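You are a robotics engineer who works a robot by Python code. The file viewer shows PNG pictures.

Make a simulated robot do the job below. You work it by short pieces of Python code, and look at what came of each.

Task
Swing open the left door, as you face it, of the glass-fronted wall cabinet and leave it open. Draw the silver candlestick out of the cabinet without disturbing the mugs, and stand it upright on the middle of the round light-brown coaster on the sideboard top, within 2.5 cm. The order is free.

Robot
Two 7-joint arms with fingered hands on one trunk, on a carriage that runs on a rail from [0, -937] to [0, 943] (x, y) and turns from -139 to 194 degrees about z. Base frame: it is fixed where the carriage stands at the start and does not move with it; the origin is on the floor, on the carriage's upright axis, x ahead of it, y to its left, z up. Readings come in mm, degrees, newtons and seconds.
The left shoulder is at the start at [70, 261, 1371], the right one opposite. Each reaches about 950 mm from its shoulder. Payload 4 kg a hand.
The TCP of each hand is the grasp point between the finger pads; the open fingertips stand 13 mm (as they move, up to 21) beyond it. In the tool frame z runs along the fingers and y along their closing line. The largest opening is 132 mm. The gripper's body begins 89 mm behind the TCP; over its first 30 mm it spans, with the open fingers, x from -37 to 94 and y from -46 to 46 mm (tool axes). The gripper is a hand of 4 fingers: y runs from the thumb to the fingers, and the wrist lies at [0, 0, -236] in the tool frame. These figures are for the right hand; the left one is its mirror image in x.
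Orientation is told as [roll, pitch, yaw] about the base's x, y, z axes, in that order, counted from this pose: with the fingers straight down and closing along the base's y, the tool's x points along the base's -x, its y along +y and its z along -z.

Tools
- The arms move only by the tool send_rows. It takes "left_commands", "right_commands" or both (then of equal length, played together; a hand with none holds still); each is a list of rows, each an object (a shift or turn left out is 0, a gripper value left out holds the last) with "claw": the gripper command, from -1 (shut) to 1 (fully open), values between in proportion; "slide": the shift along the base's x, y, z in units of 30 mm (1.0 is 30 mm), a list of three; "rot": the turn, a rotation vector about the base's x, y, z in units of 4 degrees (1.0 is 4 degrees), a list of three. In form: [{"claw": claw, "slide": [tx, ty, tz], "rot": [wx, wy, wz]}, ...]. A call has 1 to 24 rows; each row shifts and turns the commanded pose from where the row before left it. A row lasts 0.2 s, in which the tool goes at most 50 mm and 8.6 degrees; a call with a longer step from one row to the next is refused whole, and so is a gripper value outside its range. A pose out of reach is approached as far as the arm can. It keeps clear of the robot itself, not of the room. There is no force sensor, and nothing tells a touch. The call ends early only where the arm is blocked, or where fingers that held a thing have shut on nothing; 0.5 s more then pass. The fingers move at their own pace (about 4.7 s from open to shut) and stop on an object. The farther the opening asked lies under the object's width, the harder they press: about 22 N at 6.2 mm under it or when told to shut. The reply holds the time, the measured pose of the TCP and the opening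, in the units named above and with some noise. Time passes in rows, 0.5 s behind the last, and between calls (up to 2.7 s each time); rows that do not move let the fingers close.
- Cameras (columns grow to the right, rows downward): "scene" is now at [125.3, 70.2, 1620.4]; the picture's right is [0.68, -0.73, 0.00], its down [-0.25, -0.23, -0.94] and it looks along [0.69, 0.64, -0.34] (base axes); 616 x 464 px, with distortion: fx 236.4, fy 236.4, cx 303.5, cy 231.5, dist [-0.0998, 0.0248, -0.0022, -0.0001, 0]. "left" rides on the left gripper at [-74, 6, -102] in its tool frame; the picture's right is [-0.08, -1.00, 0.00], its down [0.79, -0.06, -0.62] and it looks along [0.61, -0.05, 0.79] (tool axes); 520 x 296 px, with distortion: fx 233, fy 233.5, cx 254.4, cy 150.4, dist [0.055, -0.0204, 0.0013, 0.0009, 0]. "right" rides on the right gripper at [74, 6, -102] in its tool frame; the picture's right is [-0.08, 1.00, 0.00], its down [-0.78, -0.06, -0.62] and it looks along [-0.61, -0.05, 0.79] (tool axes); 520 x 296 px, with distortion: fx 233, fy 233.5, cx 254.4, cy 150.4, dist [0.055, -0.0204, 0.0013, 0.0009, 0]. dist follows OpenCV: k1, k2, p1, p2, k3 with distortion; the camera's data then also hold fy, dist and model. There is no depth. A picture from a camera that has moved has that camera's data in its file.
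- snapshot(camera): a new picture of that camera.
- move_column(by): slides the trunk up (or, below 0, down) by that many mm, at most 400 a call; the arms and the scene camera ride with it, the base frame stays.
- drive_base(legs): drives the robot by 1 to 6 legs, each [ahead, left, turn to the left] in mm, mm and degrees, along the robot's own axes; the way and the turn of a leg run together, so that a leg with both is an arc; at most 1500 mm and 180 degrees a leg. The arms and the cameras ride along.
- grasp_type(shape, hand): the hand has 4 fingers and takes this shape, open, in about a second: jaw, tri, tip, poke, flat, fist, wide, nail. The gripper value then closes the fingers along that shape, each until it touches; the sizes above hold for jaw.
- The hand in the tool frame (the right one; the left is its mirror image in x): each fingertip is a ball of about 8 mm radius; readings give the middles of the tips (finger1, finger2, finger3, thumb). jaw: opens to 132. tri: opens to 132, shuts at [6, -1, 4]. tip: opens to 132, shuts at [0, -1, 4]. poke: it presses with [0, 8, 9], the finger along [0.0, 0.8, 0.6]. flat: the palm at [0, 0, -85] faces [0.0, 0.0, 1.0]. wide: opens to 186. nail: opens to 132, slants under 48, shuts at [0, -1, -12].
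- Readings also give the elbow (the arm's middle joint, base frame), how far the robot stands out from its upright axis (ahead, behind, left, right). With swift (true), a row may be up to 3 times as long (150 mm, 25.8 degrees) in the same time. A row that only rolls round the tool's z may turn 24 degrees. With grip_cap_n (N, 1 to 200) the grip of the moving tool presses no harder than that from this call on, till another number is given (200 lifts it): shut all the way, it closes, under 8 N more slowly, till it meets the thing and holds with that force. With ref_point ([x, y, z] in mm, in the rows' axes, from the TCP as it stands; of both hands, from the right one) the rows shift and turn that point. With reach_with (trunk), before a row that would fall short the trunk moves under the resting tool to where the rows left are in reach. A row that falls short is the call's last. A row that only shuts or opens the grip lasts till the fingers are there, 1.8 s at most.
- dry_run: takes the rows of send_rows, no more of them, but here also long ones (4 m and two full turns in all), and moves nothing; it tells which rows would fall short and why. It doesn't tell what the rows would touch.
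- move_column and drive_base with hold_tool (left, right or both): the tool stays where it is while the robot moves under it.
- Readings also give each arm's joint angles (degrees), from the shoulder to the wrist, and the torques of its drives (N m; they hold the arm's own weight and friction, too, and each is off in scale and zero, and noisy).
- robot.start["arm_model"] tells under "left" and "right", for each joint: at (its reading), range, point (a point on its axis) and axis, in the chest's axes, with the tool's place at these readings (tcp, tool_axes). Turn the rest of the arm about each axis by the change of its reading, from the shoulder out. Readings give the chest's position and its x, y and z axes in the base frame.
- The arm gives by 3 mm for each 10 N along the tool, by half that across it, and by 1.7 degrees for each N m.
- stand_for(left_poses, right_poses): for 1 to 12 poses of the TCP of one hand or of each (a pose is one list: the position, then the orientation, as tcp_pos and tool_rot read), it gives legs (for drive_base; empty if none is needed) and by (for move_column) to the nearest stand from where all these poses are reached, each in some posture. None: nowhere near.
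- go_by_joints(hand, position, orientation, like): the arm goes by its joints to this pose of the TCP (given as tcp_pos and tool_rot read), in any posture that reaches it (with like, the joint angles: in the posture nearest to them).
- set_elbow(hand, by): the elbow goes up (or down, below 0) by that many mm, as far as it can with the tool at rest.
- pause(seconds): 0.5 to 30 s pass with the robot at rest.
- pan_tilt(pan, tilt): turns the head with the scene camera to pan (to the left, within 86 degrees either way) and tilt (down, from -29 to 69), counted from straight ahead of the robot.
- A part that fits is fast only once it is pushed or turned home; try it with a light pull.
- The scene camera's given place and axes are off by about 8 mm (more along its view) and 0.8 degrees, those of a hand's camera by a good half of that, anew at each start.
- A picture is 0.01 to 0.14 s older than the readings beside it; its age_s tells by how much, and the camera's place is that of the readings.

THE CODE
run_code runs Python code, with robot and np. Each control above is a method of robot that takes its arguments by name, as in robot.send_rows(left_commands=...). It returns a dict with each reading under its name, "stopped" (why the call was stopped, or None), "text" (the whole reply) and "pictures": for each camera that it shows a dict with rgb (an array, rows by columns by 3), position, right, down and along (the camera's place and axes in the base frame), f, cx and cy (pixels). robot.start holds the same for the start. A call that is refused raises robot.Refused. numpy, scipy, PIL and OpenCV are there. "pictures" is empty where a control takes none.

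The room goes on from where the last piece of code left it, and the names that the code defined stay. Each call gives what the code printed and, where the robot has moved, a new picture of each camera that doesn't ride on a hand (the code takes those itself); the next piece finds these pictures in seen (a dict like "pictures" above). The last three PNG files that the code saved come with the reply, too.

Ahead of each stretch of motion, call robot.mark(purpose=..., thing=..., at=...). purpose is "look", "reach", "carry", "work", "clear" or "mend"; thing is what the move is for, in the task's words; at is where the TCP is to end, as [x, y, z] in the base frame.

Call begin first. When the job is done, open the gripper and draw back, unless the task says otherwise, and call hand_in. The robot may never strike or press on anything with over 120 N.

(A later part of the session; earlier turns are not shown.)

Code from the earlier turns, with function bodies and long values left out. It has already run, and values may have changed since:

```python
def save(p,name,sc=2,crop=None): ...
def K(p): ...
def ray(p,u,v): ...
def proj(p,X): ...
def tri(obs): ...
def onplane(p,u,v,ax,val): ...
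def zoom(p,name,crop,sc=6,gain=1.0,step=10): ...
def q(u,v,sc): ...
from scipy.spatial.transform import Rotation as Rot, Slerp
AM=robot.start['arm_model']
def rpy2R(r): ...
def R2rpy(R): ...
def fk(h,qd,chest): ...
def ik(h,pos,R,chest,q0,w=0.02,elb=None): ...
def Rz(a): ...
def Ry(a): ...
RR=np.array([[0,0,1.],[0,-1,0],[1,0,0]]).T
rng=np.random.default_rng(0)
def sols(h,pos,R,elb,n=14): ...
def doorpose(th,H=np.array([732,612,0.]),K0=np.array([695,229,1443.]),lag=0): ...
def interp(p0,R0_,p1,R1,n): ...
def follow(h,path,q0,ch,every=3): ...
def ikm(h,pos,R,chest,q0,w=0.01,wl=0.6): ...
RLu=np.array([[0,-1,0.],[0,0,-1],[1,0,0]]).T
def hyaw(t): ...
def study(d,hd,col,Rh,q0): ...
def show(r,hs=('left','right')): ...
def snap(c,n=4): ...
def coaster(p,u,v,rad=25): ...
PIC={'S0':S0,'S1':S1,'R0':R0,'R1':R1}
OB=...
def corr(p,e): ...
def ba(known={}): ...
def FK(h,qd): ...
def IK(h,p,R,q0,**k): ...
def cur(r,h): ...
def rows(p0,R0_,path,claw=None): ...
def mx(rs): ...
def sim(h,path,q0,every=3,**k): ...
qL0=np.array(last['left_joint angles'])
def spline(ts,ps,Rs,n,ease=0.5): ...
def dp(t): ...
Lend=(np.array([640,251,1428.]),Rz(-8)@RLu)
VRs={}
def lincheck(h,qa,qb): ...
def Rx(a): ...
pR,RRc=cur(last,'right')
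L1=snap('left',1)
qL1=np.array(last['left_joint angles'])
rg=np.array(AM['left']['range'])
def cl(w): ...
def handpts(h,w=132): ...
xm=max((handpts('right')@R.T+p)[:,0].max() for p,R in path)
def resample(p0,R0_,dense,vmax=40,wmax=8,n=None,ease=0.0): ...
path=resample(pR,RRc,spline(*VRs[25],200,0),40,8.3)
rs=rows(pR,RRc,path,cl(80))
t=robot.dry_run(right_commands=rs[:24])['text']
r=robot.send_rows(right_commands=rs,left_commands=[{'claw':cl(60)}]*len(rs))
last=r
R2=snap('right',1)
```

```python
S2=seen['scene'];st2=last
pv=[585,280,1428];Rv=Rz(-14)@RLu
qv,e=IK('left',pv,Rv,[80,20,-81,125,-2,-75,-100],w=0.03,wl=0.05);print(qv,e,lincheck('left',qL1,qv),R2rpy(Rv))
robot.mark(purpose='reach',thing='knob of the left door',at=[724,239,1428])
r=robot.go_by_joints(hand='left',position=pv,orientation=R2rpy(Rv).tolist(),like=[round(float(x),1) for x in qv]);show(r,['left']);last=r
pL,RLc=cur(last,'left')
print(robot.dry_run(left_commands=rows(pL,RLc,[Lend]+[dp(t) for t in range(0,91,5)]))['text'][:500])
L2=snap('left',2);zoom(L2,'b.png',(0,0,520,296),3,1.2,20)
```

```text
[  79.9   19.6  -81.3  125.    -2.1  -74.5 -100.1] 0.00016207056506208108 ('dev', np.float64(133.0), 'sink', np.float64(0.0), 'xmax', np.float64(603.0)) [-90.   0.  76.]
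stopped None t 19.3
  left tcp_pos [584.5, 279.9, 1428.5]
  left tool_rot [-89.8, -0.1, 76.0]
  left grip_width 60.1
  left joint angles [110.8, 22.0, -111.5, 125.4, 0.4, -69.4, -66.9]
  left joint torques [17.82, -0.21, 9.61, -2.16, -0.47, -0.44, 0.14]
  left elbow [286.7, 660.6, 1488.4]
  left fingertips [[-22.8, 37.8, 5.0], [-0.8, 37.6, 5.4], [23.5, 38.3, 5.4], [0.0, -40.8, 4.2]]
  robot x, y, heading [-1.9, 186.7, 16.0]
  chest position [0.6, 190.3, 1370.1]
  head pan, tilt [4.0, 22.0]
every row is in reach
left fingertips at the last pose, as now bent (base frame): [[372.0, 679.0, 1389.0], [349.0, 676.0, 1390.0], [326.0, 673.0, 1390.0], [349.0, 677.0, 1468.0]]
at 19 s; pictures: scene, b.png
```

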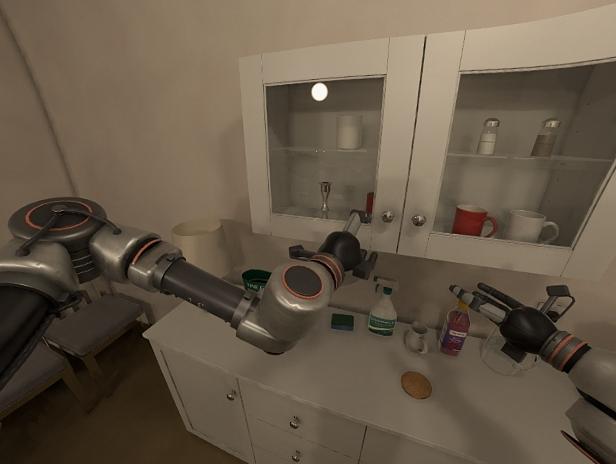

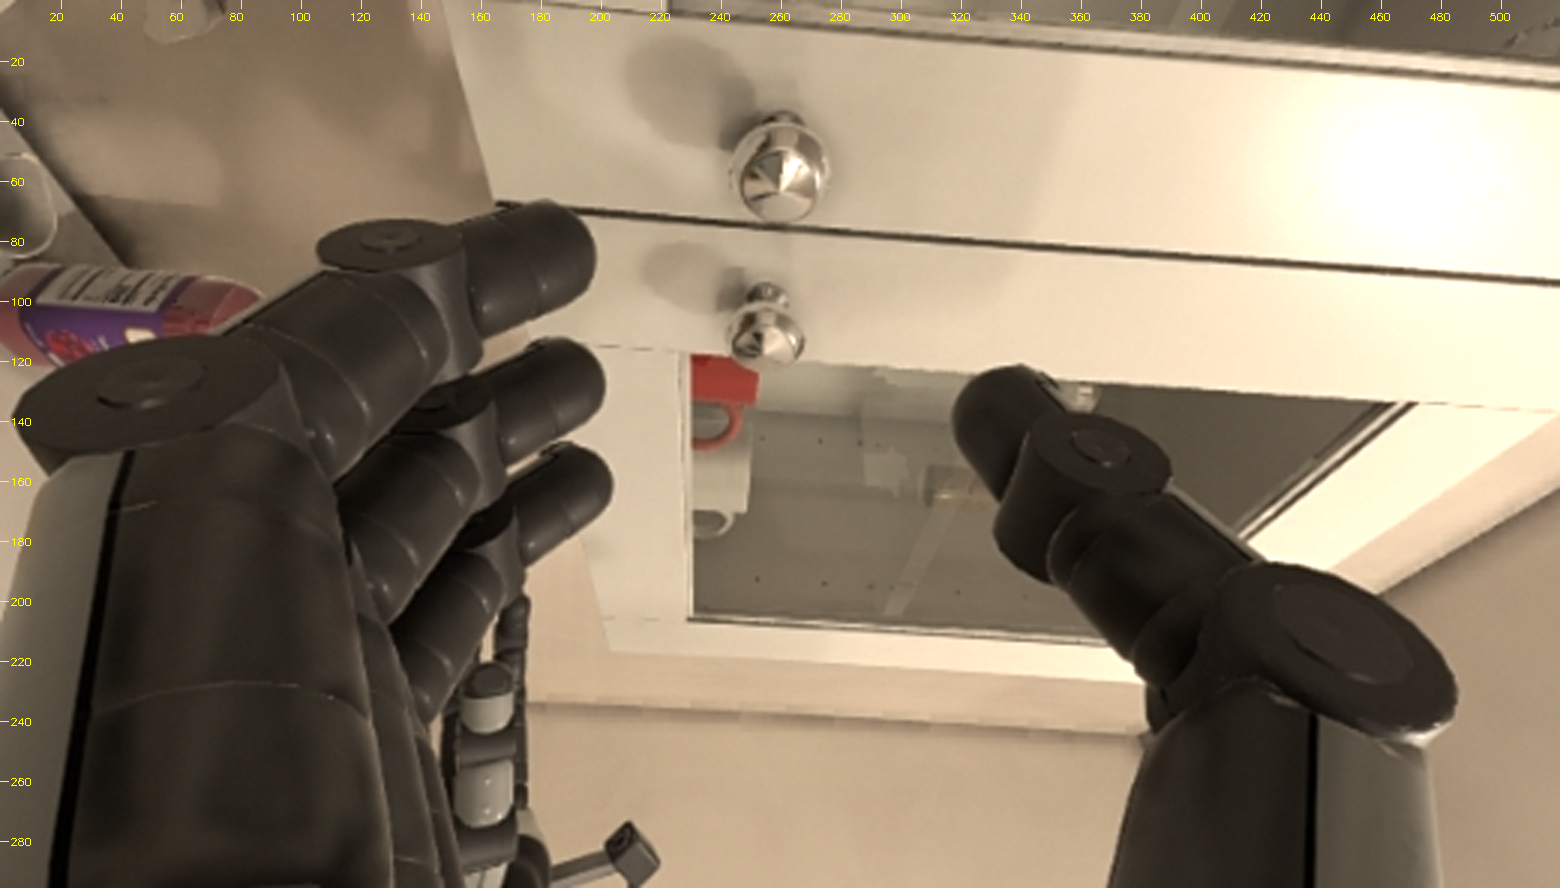

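```python
PIC.update(L1=L1,L2=L2,R2=R2)
OB['seamB'].update(L1=q(663,251,3),L2=q(495,204,3),R2=q(673,153,3))
OB['rstB'].update(R2=q(798,110,3),L1=q(672,301,3))
OB['seamT'].update(L1=q(1380,313,3))
OB['lknob'].update(L1=q(824,267,3),L2=q(780,171,3))
OB['rknob'].update(L1=q(812,322,3),L2=q(765,336,3))
OB['LBL'].update(R2=q(384,253,3))
OB['lfoot']={'R1':(164.4,215.8),'L1':q(825,236,3)}
OB['cap'].update(L1=q(498,221,3))
OB['RBR']={'L1':q(696,446,3),'L2':q(610,650,3),'S1':q(1498,702,2.5)}
E,X=ba()
zoom(L2,'a.png',(220,20,300,130),9,1.0)
zoom(L1,'b.png',(250,60,300,120),16,1.0,5)
```

```text
cost 20.438357779061086 78
[-3.41, 3.36, -6.26, -0.19, -0.49, 0.16, -0.71, 2.12, -0.51, -0.33, 0.28, -0.01, -0.89, 0.77, 5.21, -0.19, -0.21, -0.36]
coaster [737.5  61.8 843.9] [3.  1.5 4.9]
seamB [ 748.7  203.7 1322.3] [1.1 1.  1.2]
rstB [ 749.1  132.5 1322. ] [1.3 1.  1.2]
rgl [ 750.7  131.9 1390.8] [2.5 1.1 1.8]
rknob [ 725.3  166.7 1430.7] [1.2 1.  1.1]
lknob [ 725.4  240.8 1430.5] [1.3 1.1 1.1]
LBL [ 747.2  652.6 1322.3] [1.6 2.  1.3]
lstB [ 748.4  582.8 1322.3] [1.9 1.8 1.3]
lgl [ 747.2  581.1 1393.4] [4.1 3.1 2.7]
ctop [ 864.5  440.8 1477.2] [5.6 2.1 2.2]
cbulge [ 863.9  440.8 1389.3] [5.2 2.1 2.8]
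seamT [ 748.9  204.  1816.4] [1.3 1.1 1.5]
corner [ 561.5 1144.2  849.8] [ 4.3 11.1 10. ]
cap [ 935.1  -66.9 1085.1] [2.7 1.7 2.5]
lfoot [ 746.9  240.3 1429.3] [1.6 1.3 1.3]
RBR [ 748.2 -244.4 1323. ] [2.4 2.6 1.8]
at 19 s; pictures: a.png, b.png
```

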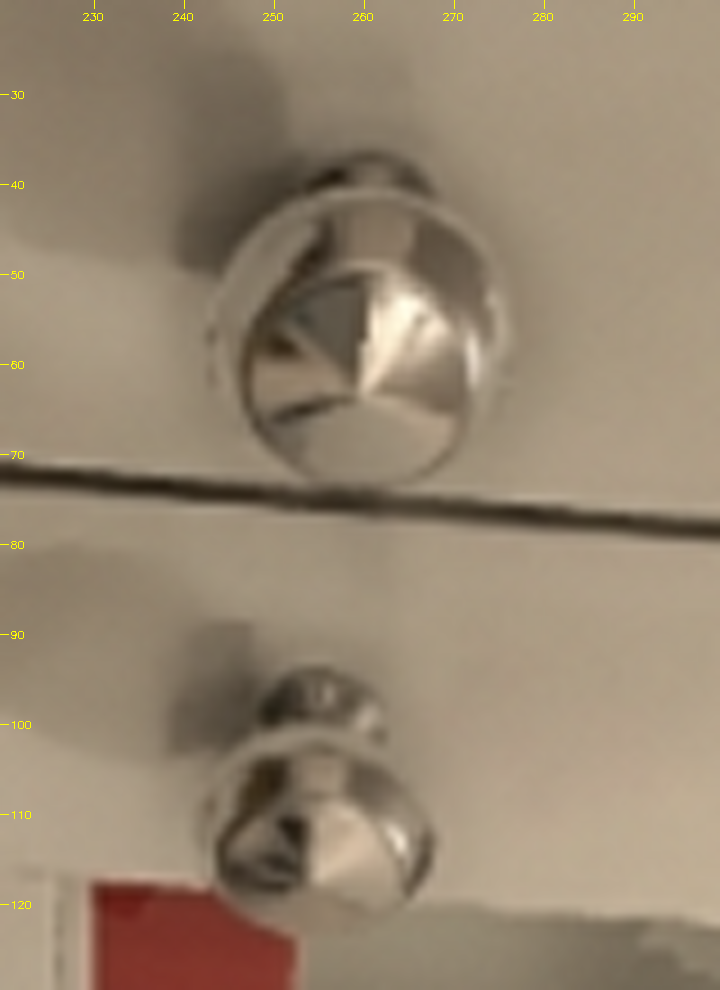

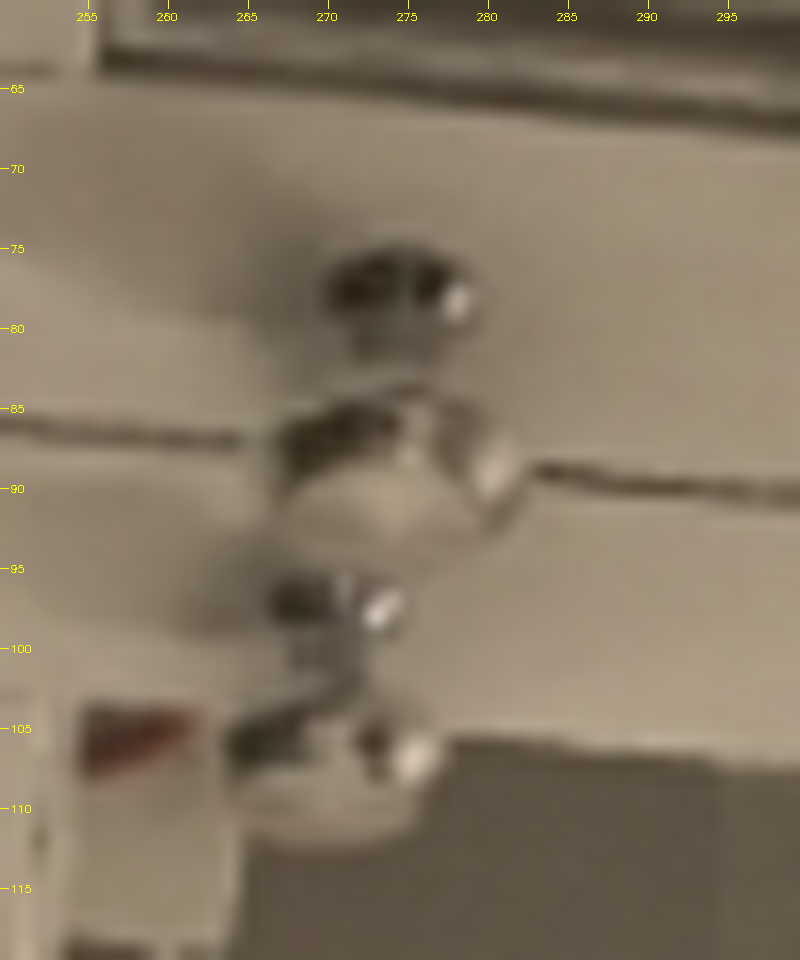

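```python
K0=np.array([727.5,240.3,1429.5]);H=np.array([757,650,0.])
path=resample(pL,RLc,spline([0,.6,1],[pL,[672,249,1429.5],K0],[RLc,Rz(-9)@RLu,Rz(-8)@RLu],100,0),n=9,ease=.8)
rs=rows(pL,RLc,path);print(mx(rs))
robot.mark(purpose='reach',thing='knob of the left door',at=K0.tolist())
r=robot.send_rows(left_commands=rs);show(r,['left']);last=r
L3=snap('left',2);zoom(L3,'b.png',(0,0,520,296),3,1.0,20)
print(proj(corr(L3,E['L']),[X['lknob'],X['rknob'],X['seamB']]))
```

```text
(np.float64(23.1), np.float64(1.3))
stopped None t 21.5
  left tcp_pos [728.5, 240.5, 1428.1]
  left tool_rot [-90.3, 0.1, 82.1]
  left grip_width 60.1
  left joint angles [106.2, 6.0, -110.2, 93.1, 4.3, -59.7, -68.0]
  left joint torques [22.26, 1.02, 9.94, -2.76, -0.31, -0.33, 0.02]
  left elbow [339.1, 571.7, 1463.7]
  left fingertips [[-22.8, 37.8, 5.0], [-0.8, 37.6, 5.4], [23.5, 38.3, 5.4], [0.0, -40.8, 4.2]]
  robot x, y, heading [-2.0, 186.7, 16.0]
  chest position [0.8, 190.4, 1370.1]
  head pan, tilt [4.0, 22.0]
[[262.  142. ]
 [251.8 214.8]
 [ 91.3 146.7]]
at 22 s; pictures: scene, b.png
```

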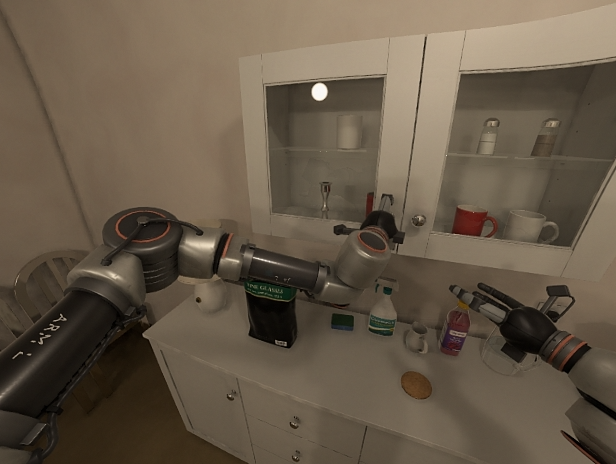

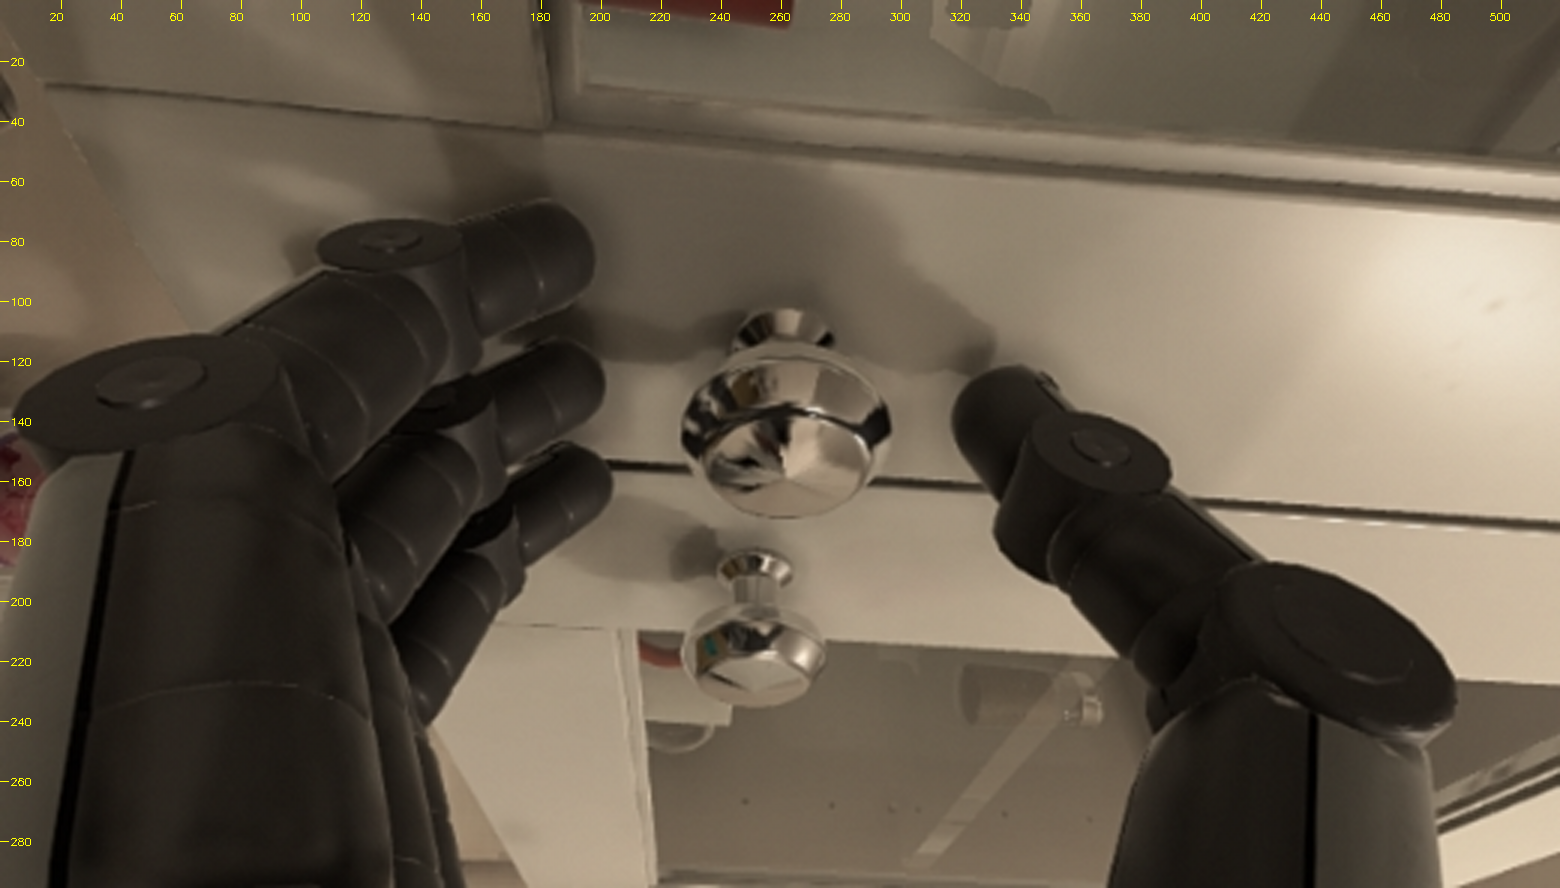

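```python
r=robot.send_rows(left_commands=[{'claw':cl(16)}]);show(r,['left']);last=r
L4=snap('left',1);zoom(L4,'b.png',(0,0,520,296),3,1.0,20)
```

```text
stopped None t 23.0
  left tcp_pos [728.9, 239.0, 1434.5]
  left tool_rot [-90.6, 0.1, 82.3]
  left grip_width 22.2
  left joint angles [106.4, 5.9, -110.0, 93.0, 4.4, -59.7, -68.1]
  left joint torques [16.22, 0.41, 5.88, -1.21, 1.19, 0.38, 0.06]
  left elbow [341.8, 569.3, 1462.1]
  left fingertips [[-22.8, 8.8, 1.3], [0.1, 19.1, 5.7], [23.5, 8.8, 1.8], [-0.1, -17.6, 2.2]]
  robot x, y, heading [-1.9, 186.7, 16.0]
  chest position [-1.3, 189.3, 1370.9]
  head pan, tilt [4.0, 22.0]
at 23 s; pictures: scene, b.png
```

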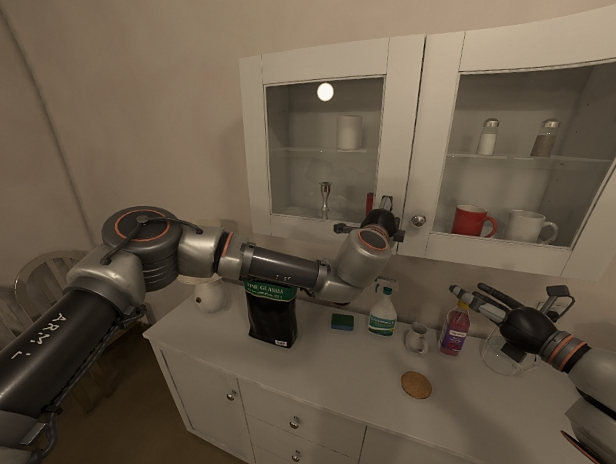

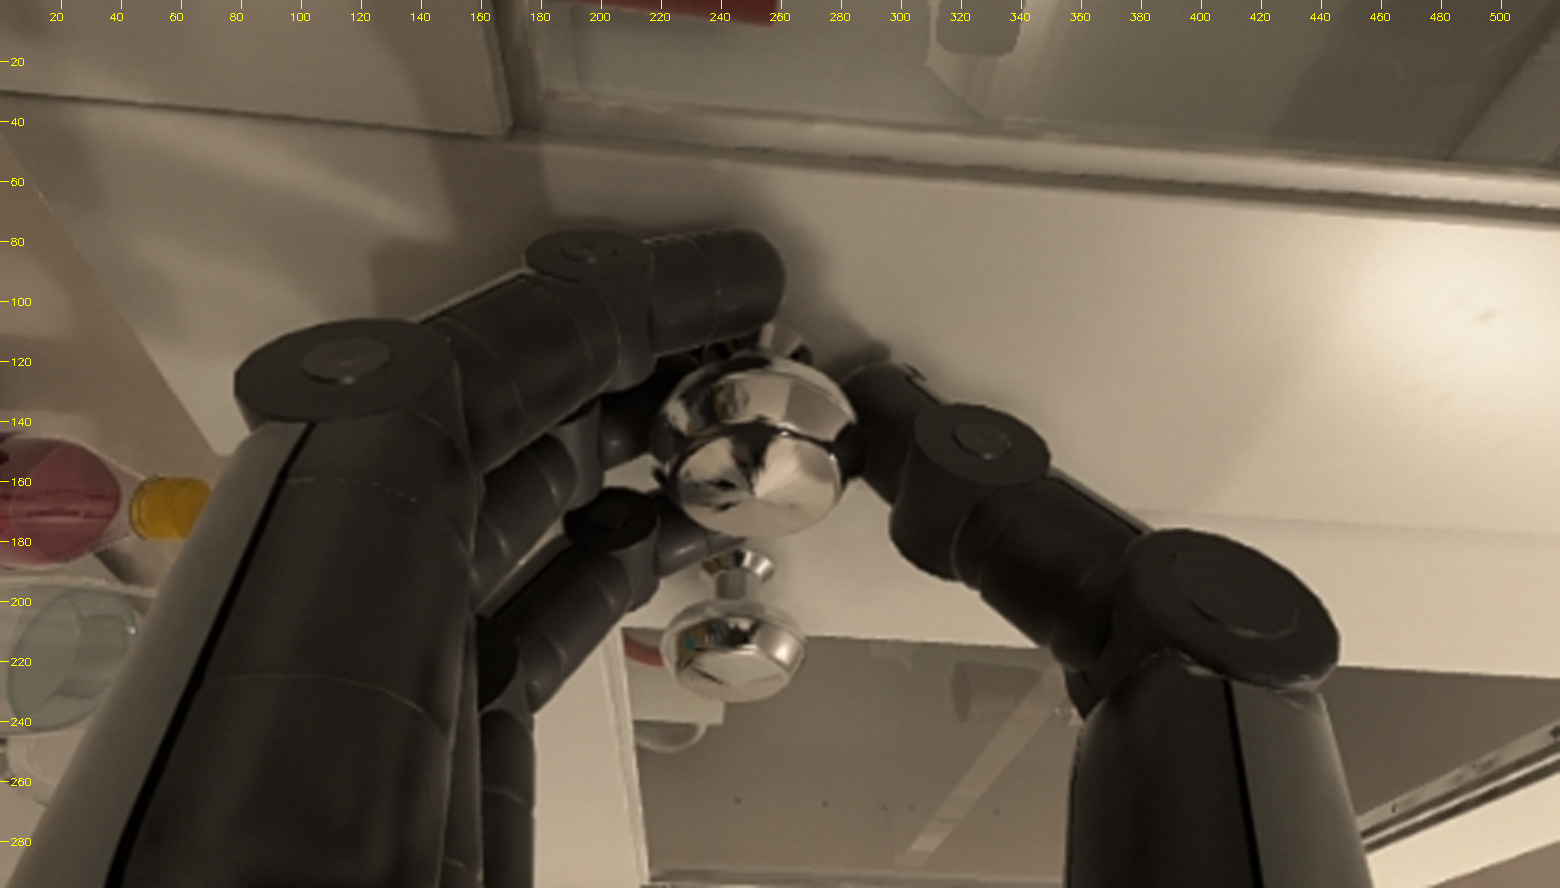

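```python
ths=[1,2.8,5.5,9,13,17,21,25,29,32.5,35]
rs=rows(*dp(0),[dp(t) for t in ths]);print(mx(rs))
print(robot.dry_run(left_commands=rows(*dp(0),[dp(t) for t in range(5,91,5)]))['text'][:200])
robot.mark(purpose='work',thing='left door of the wall cabinet',at=dp(90)[0].tolist())
r=robot.send_rows(left_commands=rs);show(r,['left']);last=r
print(dp(35)[0],R2rpy(dp(35)[1]))
L5=snap('left',1);zoom(L5,'b.png',(0,0,520,296),3,1.0,20)
S3=snap('scene',1);zoom(S3,'a.png',(180,0,440,300),4,1.3,20)
```

```text
(np.float64(28.7), np.float64(4.0))
every row is in reach
left fingertips at the last pose, as now bent (base frame): [[371.0, 680.0, 1420.0], [349.0, 674.0, 1410.0], [326.0, 674.0, 1420.0], [348.0, 677.0, 1447.0]]
stopped None t 25.7
  left tcp_pos [493.8, 327.8, 1432.9]
  left tool_rot [-90.6, -0.2, 46.9]
  left grip_width 19.3
  left joint angles [102.1, 50.1, -103.9, 131.1, -19.7, -22.5, -66.0]
  left joint torques [12.25, 1.06, 4.78, -4.07, 1.33, -1.22, -0.01]
  left elbow [168.5, 790.1, 1417.6]
  left fingertips [[-22.8, 8.8, 1.3], [-0.2, 17.9, 4.8], [23.1, 11.4, 2.9], [0.1, -19.3, 3.5]]
  robot x, y, heading [-2.0, 186.7, 16.0]
  chest position [-2.6, 191.1, 1370.1]
  head pan, tilt [4.0, 22.0]
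[ 497.8  331.3 1429.5] [-90.   0.  47.]
at 26 s; pictures: scene, b.png, a.png
```

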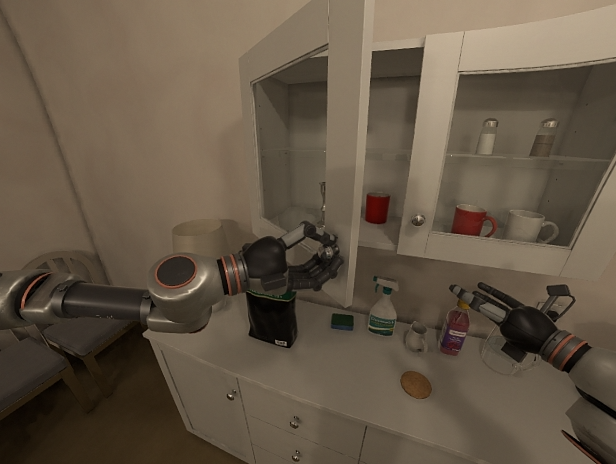

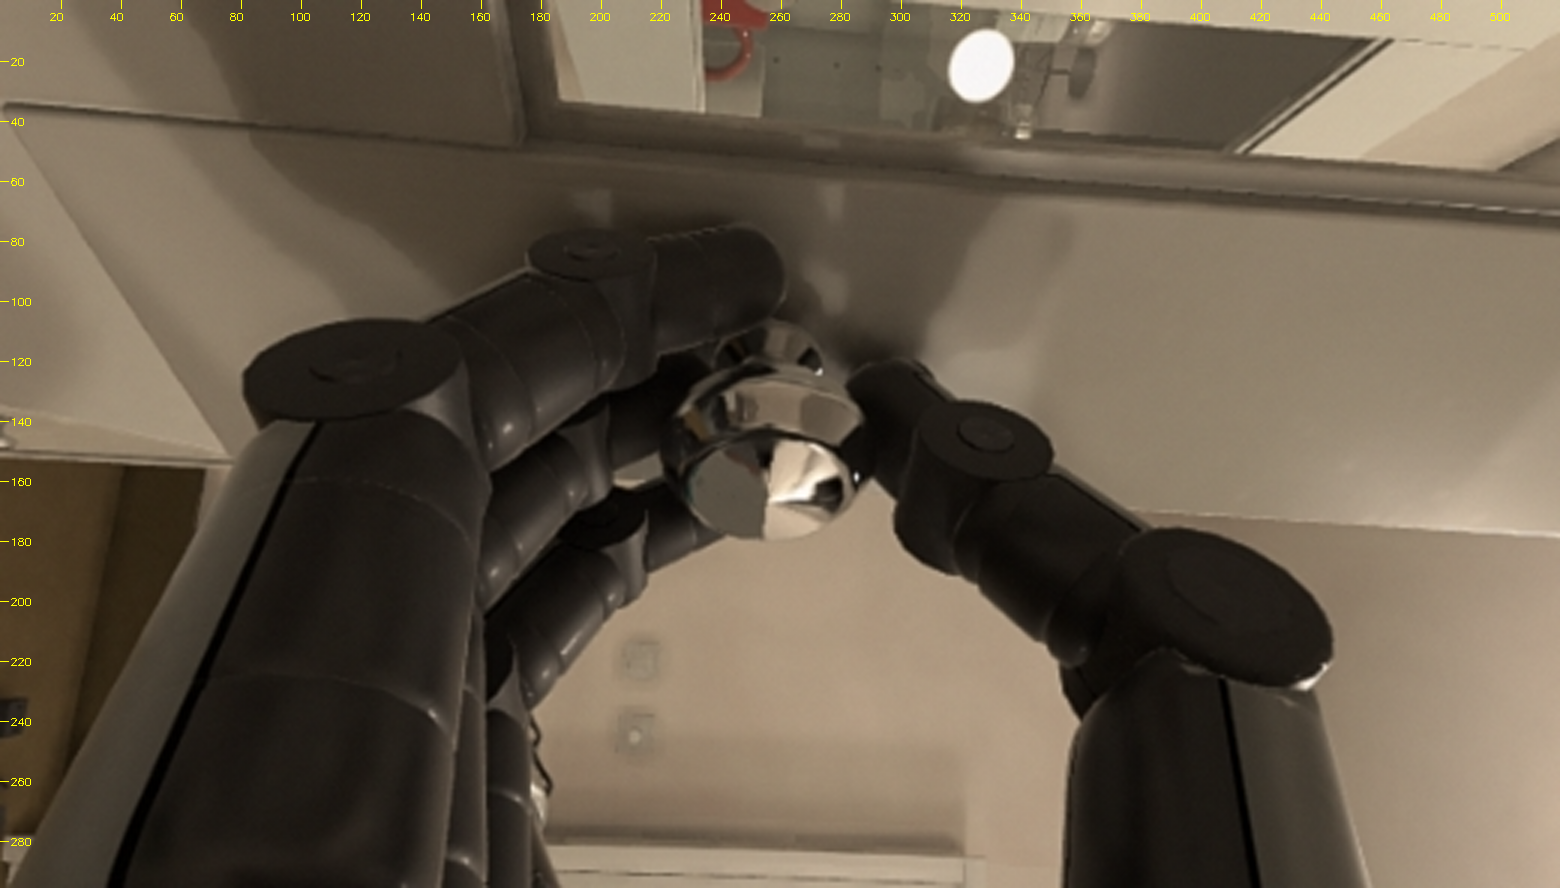

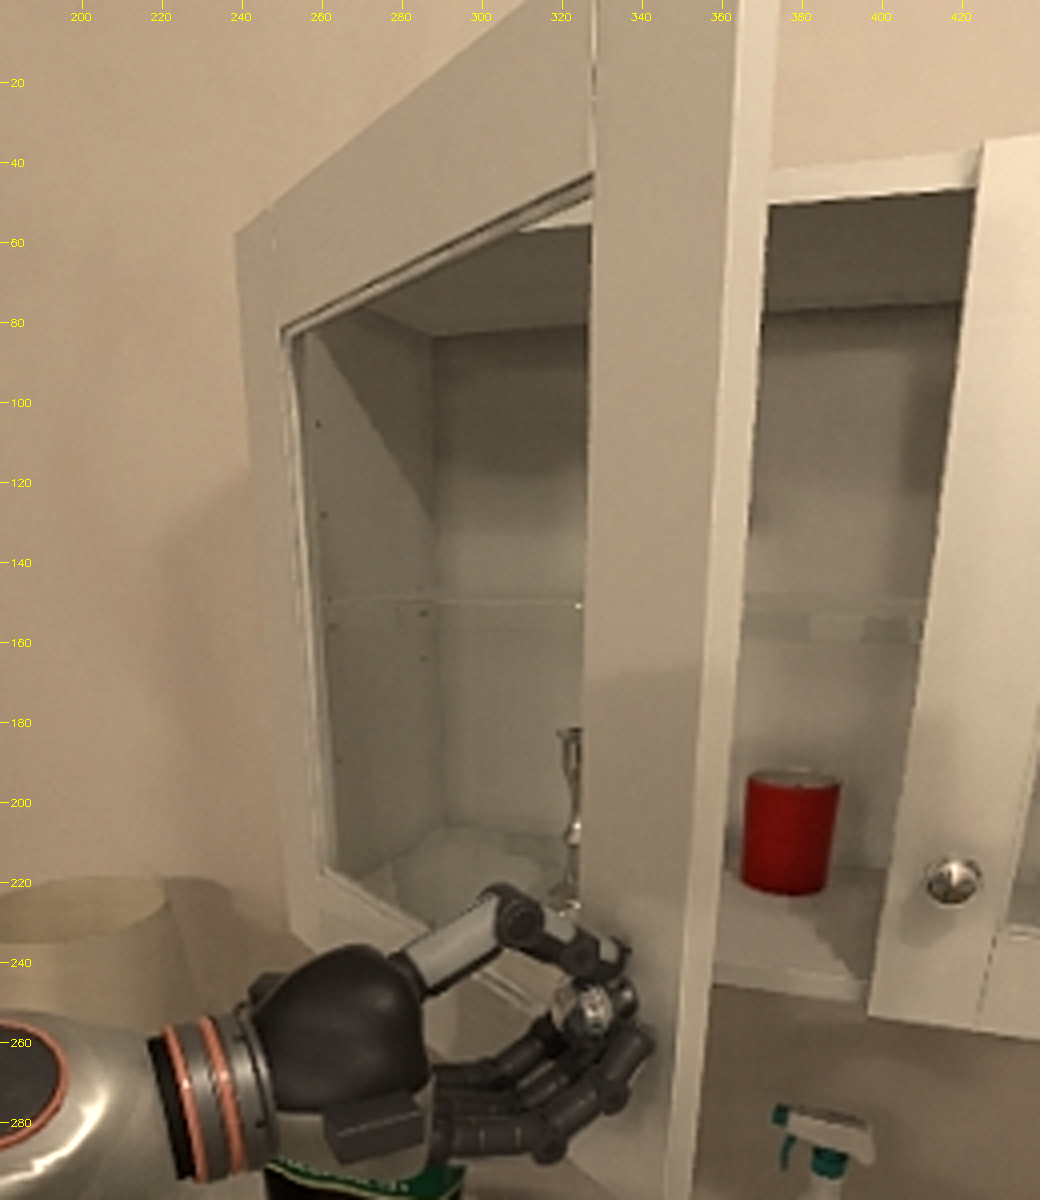

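```python
old=dp(35);Hold=H.copy();H=np.array([748.5,651.5,0.])
def hyaw(t): return -np.interp(t,[0,50,90],[8,58,87])
off=old[0]-dp(35)[0];dz=np.array([0,0,2.])
ths=[37.5,41,45,49.5,54,58.5,63,67.5,72,76.5,80.5,84,87,89,90]
path=[(dp(t)[0]+off*max(0,1-(i+1)/3)+dz*min(1,(i+1)/3),dp(t)[1]) for i,t in enumerate(ths)]
rs=rows(*old,path);print(mx(rs),off)
back=(path[-1][0]-70*path[-1][1][:,2],path[-1][1])
t=robot.dry_run(left_commands=rows(*old,path+[back]))['text'];print(t[:200])
assert t.startswith('every')
robot.mark(purpose='work',thing='left door of the wall cabinet',at=path[-1][0].tolist())
r=robot.send_rows(left_commands=rs);show(r,['left']);last=r;cmdL=path[-1]
print(cmdL[0],R2rpy(cmdL[1]))
L6=snap('left',1);zoom(L6,'b.png',(0,0,520,296),3,1.0,20)
```

```text
(np.float64(32.3), np.float64(4.5)) [2.4 4.6 0. ]
every row is in reach
left fingertips at the last pose, as now bent (base frame): [[357.0, 741.0, 1422.0], [335.0, 737.0, 1413.0], [311.0, 738.0, 1419.0], [334.0, 739.0, 1450.0]]
stopped None t 29.2
  left tcp_pos [336.4, 671.3, 1432.3]
  left tool_rot [-90.2, 0.1, 3.1]
  left grip_width 18.1
  left joint angles [68.6, 75.7, -63.6, 85.5, -5.0, 94.6, -84.7]
  left joint torques [11.58, 5.56, 8.68, 0.09, 0.61, -0.55, 0.02]
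  left elbow [8.9, 830.4, 1339.7]
  left fingertips [[-22.6, 12.5, 4.1], [-0.2, 17.9, 4.8], [22.8, 12.9, 4.0], [0.3, -20.2, 3.9]]
  robot x, y, heading [-1.9, 186.7, 16.0]
  chest position [-1.2, 190.7, 1369.9]
  head pan, tilt [4.0, 22.0]
[ 337.3  672.5 1431.5] [-90.   0.   3.]
at 29 s; pictures: scene, b.png
```

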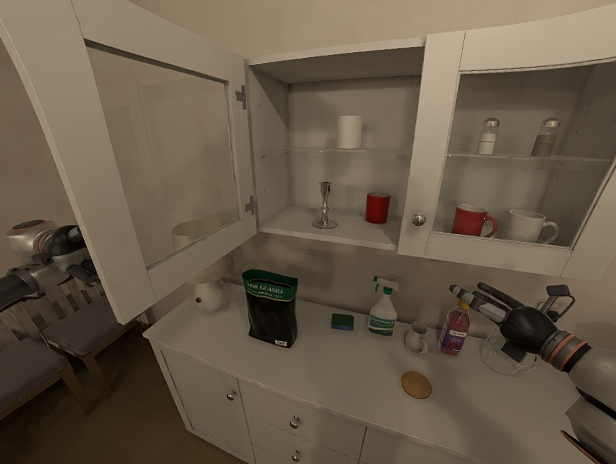

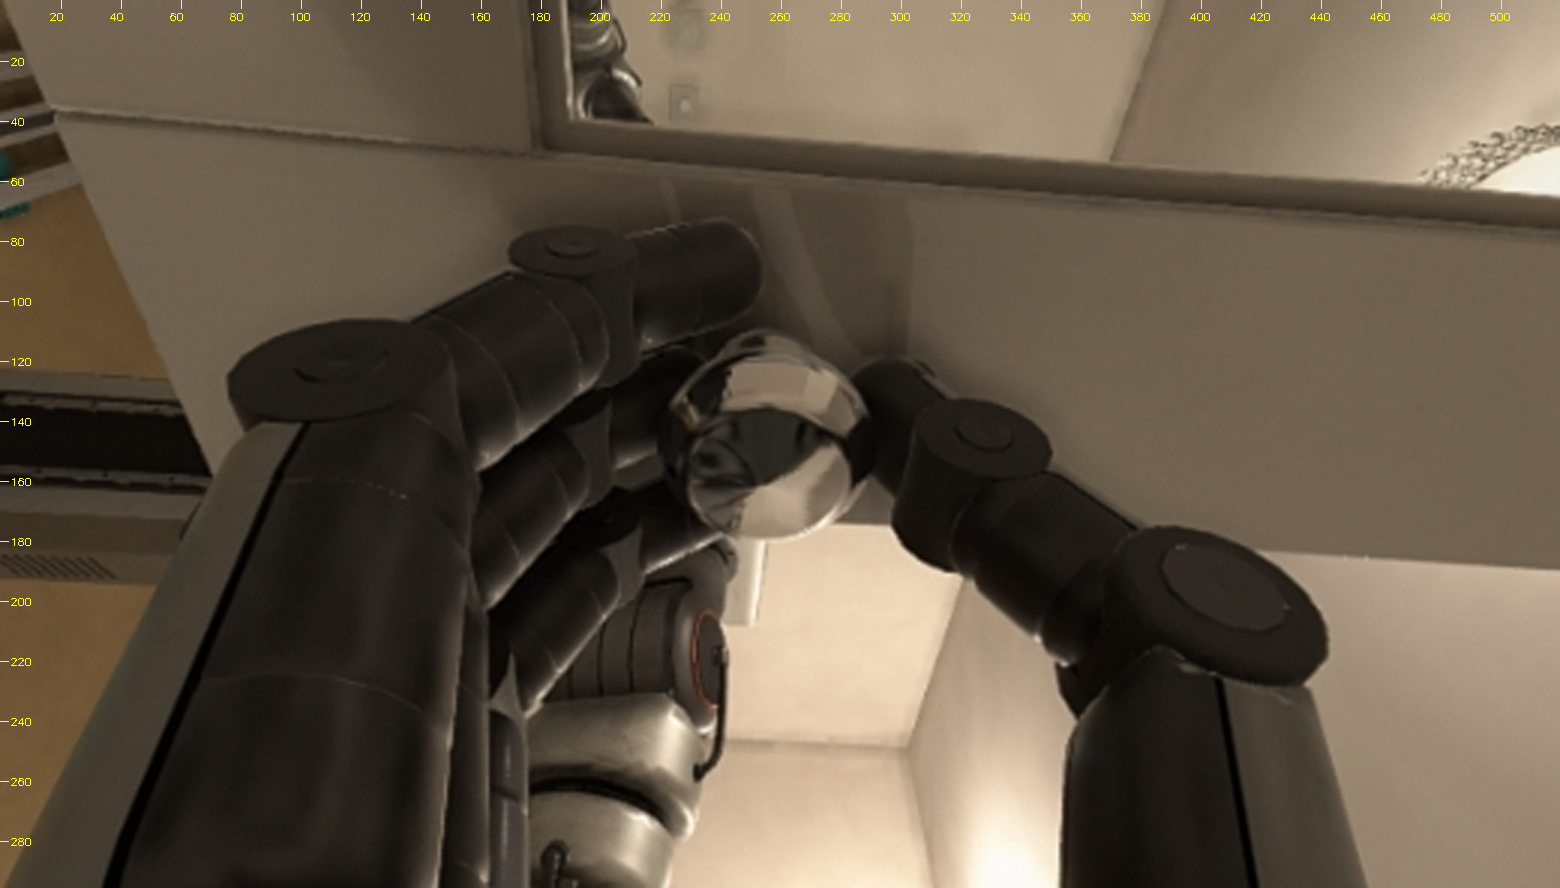

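```python
p0,R0_=cmdL
path=[(p0-R0_[:,2]*a+np.array([b,0,0]),Rz(c)@R0_) for a,b,c in((8,0,0),(24,0,0),(46,-3,2),(70,-10,6),(90,-18,10),(100,-22,12))]
rs=[{'claw':cl(64)}]+rows(p0,R0_,path)
t=robot.dry_run(left_commands=rs)['text'];assert t.startswith('every'),t
robot.mark(purpose='clear',thing='left door of the wall cabinet',at=path[-1][0].tolist())
r=robot.send_rows(left_commands=rs);show(r);last=r;cmdL=path[-1]
S4=snap('scene',3);zoom(S4,'a.png',(240,130,430,260),7,1.4,10)
L7=snap('left',1);save(L7,'b.png',1.5)
```

```text
stopped None t 32.3
  left tcp_pos [310.2, 772.1, 1430.7]
  left tool_rot [-90.2, 0.1, 15.0]
  left grip_width 63.5
  left joint angles [65.2, 82.4, -61.7, 74.4, -3.3, 99.9, -87.1]
  left joint torques [10.28, 8.56, 9.24, 0.21, 1.2, -0.08, 0.0]
  left elbow [-34.5, 833.8, 1351.3]
  left fingertips [[-23.4, 39.9, 4.8], [-0.4, 38.2, 4.7], [22.8, 40.1, 6.3], [0.1, -42.6, 3.7]]
  right tcp_pos [629.3, 50.7, 1309.2]
  right tool_rot [-90.5, 64.9, 131.4]
  right grip_width 78.5
  right joint angles [-3.8, 61.4, -5.8, 138.3, 8.4, -24.2, 167.4]
  right joint torques [7.78, 12.73, 6.2, 2.85, -0.86, 0.57, 0.09]
  right elbow [248.5, -348.4, 1188.2]
  right fingertips [[22.5, 47.7, 5.6], [-0.7, 47.8, 4.9], [-23.0, 47.9, 5.9], [0.4, -48.8, 4.2]]
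  robot x, y, heading [-2.0, 186.7, 16.0]
  chest position [0.4, 190.6, 1369.2]
  head pan, tilt [4.0, 22.0]
at 32 s; pictures: scene, a.png, b.png
```

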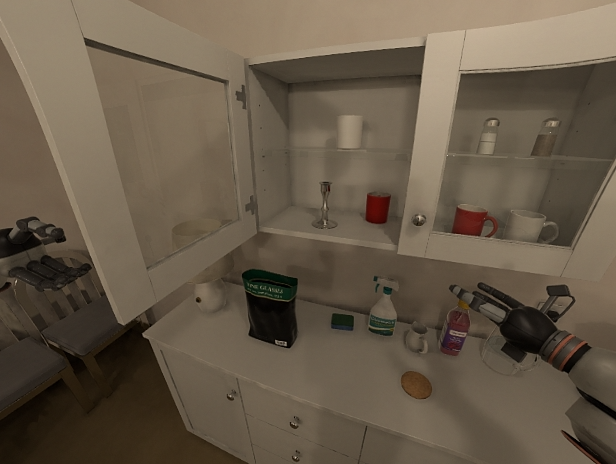

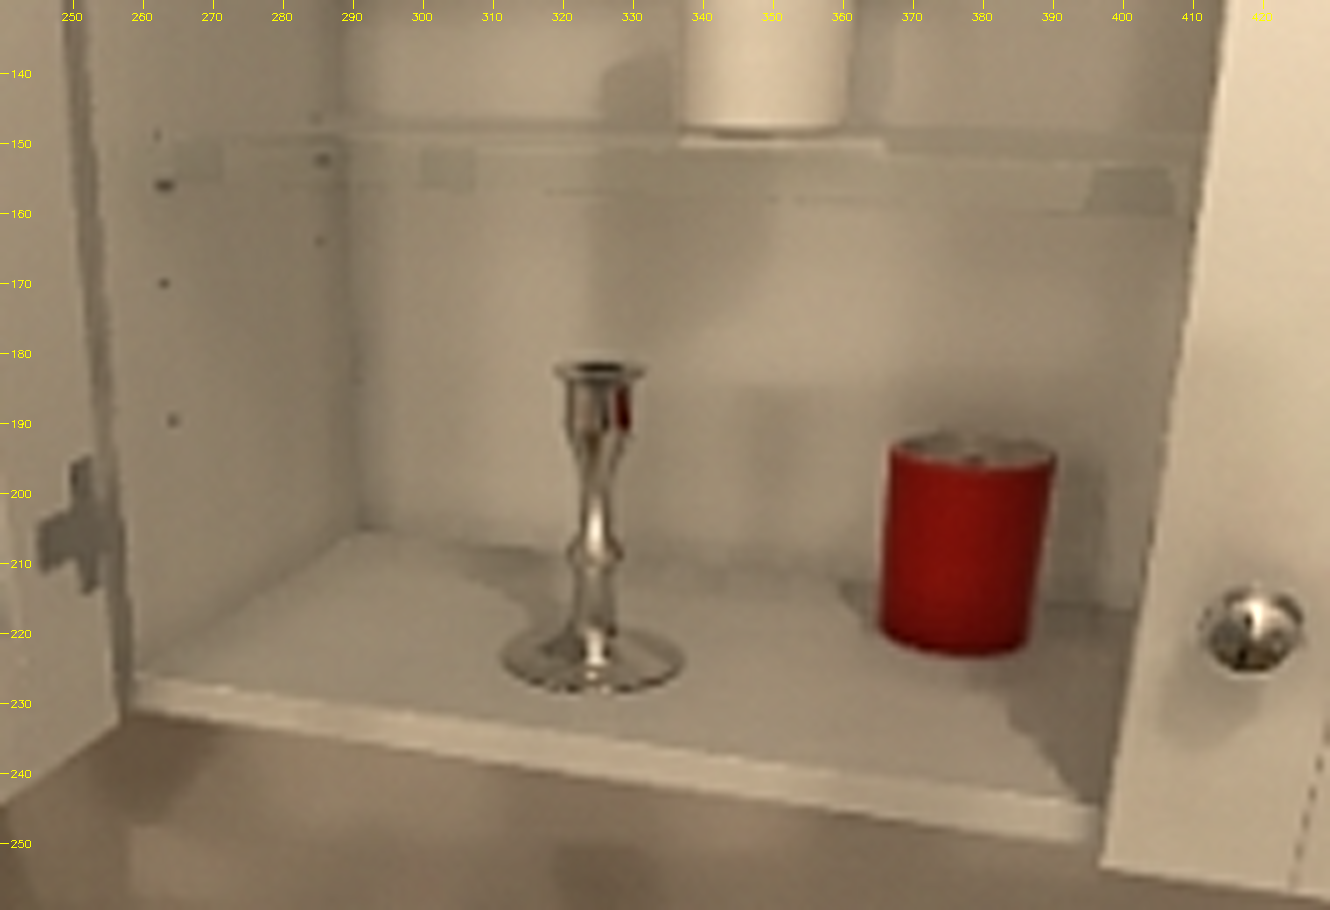

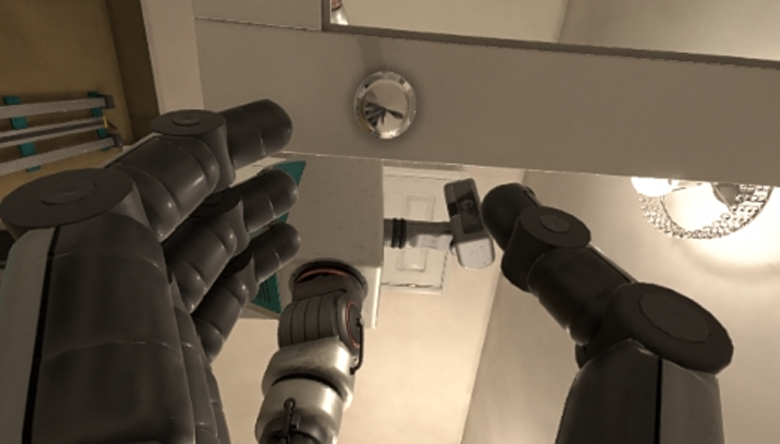

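```python
S4c=corr(S4,E['S'])
for uv in((260,226.3),(330,234.5),(395,245),(260,230.6),(395,249.8)): print('floor edge',onplane(S4c,*uv,0,769))
print('pins',onplane(S4c,263,156,1,630),onplane(S4c,285.6,152.4,1,630))
for x in(775,790,810): print('shelf edge',onplane(S4c,330,157,0,x),onplane(S4c,400,160,0,x))
for z in(1338,1342,1346): print('base',onplane(S4c,311.3,223.4,2,z),onplane(S4c,337.2,223.8,2,z),onplane(S4c,324.2,228.6,2,z),onplane(S4c,324.2,223.3,2,z),'jar',onplane(S4c,365.3,219,2,z),onplane(S4c,376,223.3,2,z))
for v,w in((182.6,13),(184,9.3),(191,9),(196,6),(201,4),(205,4.5),(208.8,7.5),(212,5),(220,6.3)):
    p=onplane(S4c,325,v,0,862);print(p,round(w*np.linalg.norm(p-S4c['position'])/236.4*.985,1))
```

```text
floor edge [ 769.   633.5 1336.8]
floor edge [ 769.   395.3 1341.4]
floor edge [ 769.   209.5 1336.1]
floor edge [ 769.   634.9 1321.2]
floor edge [ 769.   207.4 1321.6]
pins [ 812.1  630.  1558.1] [ 982.6  630.  1558.1]
shelf edge [ 775.   404.6 1562.7] [ 775.   226.5 1562. ]
shelf edge [ 790.   408.4 1561.4] [ 790.   226.1 1560.7]
shelf edge [ 810.   413.6 1559.8] [ 810.   225.7 1559. ]
base [ 849.1  481.2 1338. ] [ 874.8  397.7 1338. ] [ 817.6  426.9 1338. ] [ 864.7  440.4 1338. ] jar [ 957.1  313.9 1338. ] [ 924.4  273.8 1338. ]
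base [ 838.9  477.8 1342. ] [ 864.2  395.5 1342. ] [ 807.8  424.3 1342. ] [ 854.3  437.5 1342. ] jar [ 945.3  312.8 1342. ] [ 913.   273.3 1342. ]
base [ 828.6  474.3 1346. ] [ 853.6  393.2 1346. ] [ 798.   421.6 1346. ] [ 843.8  434.6 1346. ] jar [ 933.5  311.8 1346. ] [ 901.7  272.9 1346. ]
[ 862.   440.6 1476.4] 41.4
[ 862.   440.5 1471.9] 29.7
[ 862.   439.9 1449.4] 28.9
[ 862.   439.5 1433.1] 19.3
[ 862.   439.  1416.5] 13.0
[ 862.   438.7 1403. ] 14.7
[ 862.   438.3 1390.1] 24.5
[ 862.   438.  1379.1] 16.4
[ 862.   437.2 1351.1] 20.9
at 32 s; pictures: none, as the robot has not moved
```

```python
pR,RRc=VRs[25][1][-1],VRs[25][2][-1];pR=np.array(pR,float)
Rg=Rz(25)@RR;CAN=np.array([861,439.5,1415.]);G=CAN-3.5*Rg[:,2];pre=G-100*Rg[:,2]
dense=spline([0,.4,.78,1],[pR,[632,205,1385],G-175*Rg[:,2]+[0,-12,0],pre],[RRc,Rz(33)@Rx(10)@RR,Rg,Rg],200,0)
path=resample(pR,RRc,dense,42,7,ease=.7);rs=rows(pR,RRc,path,cl(70));print(len(rs),mx(rs))
for p,R in path[::2]:
    A=handpts('right',90)@R.T+p;print(p,A[A[:,0].argmax()])
later=[(G,Rg),(G+[0,0,15],Rg),(G-210*Rg[:,2]+[0,0,15],Rg),(np.array([660,230,1250.]),Rz(22)@RR),(np.array([737,62,1000.]),Rz(15)@RR),(np.array([737,62,918.]),Rz(15)@RR)]
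t=robot.dry_run(right_commands=rows(pR,RRc,path+later))['text'];print(t[:300])
assert t.startswith('every')
assert all((handpts('right',90)@R.T+p)[:,0].max()<700 for p,R in path if p[1]<260)
robot.mark(purpose='reach',thing='silver candlestick',at=G.tolist())
r=robot.send_rows(right_commands=rs);show(r,['right']);last=r;cmdR=path[-1]
R3=snap('right',3);zoom(R3,'b.png',(0,0,520,296),3,1.3,20)
print(proj(corr(R3,E['R']),[[861,439.5,z] for z in(1339,1389.5,1415,1450)]))
```

```text
14 (np.float64(40.4), np.float64(3.9))
[ 629.    61.6 1316.6] [ 692.6   21.1 1319.5]
[ 626.2  104.  1340. ] [ 687.7   61.1 1348.4]
[ 626.9  166.2 1370.2] [ 684.9  120.7 1386.1]
[ 640.2  240.2 1395.5] [ 693.3  192.2 1419.2]
[ 669.7  312.3 1410.3] [ 718.1  262.7 1440.2]
[ 713.7  364.8 1415.7] [ 760.1  314.5 1384. ]
[ 755.3  389.8 1415.4] [ 801.8  339.7 1383.4]
every row is in reach
right fingertips at the last pose, as now bent (base frame): [[754.0, 18.0, 941.0], [754.0, 18.0, 918.0], [754.0, 18.0, 895.0], [728.0, 111.0, 918.0]]
stopped None t 35.4
  right tcp_pos [767.7, 397.2, 1414.7]
  right tool_rot [145.4, 89.7, -9.9]
  right grip_width 69.2
  right joint angles [64.4, 8.1, -56.8, 89.8, -13.7, -62.2, 150.0]
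  right joint torques [20.75, -0.71, 6.4, 3.44, -0.99, 0.58, 0.12]
  right elbow [478.9, 29.7, 1225.9]
  right fingertips [[23.4, 43.1, 4.9], [0.5, 42.2, 4.5], [-23.1, 43.2, 5.4], [0.3, -44.5, 2.7]]
  robot x, y, heading [-2.0, 186.7, 16.0]
  chest position [-0.9, 191.9, 1371.5]
  head pan, tilt [4.0, 22.0]
[[259.5 139.3]
 [256.5  96.2]
 [254.6  69.2]
 [251.5  24.2]]
at 35 s; pictures: scene, b.png
```

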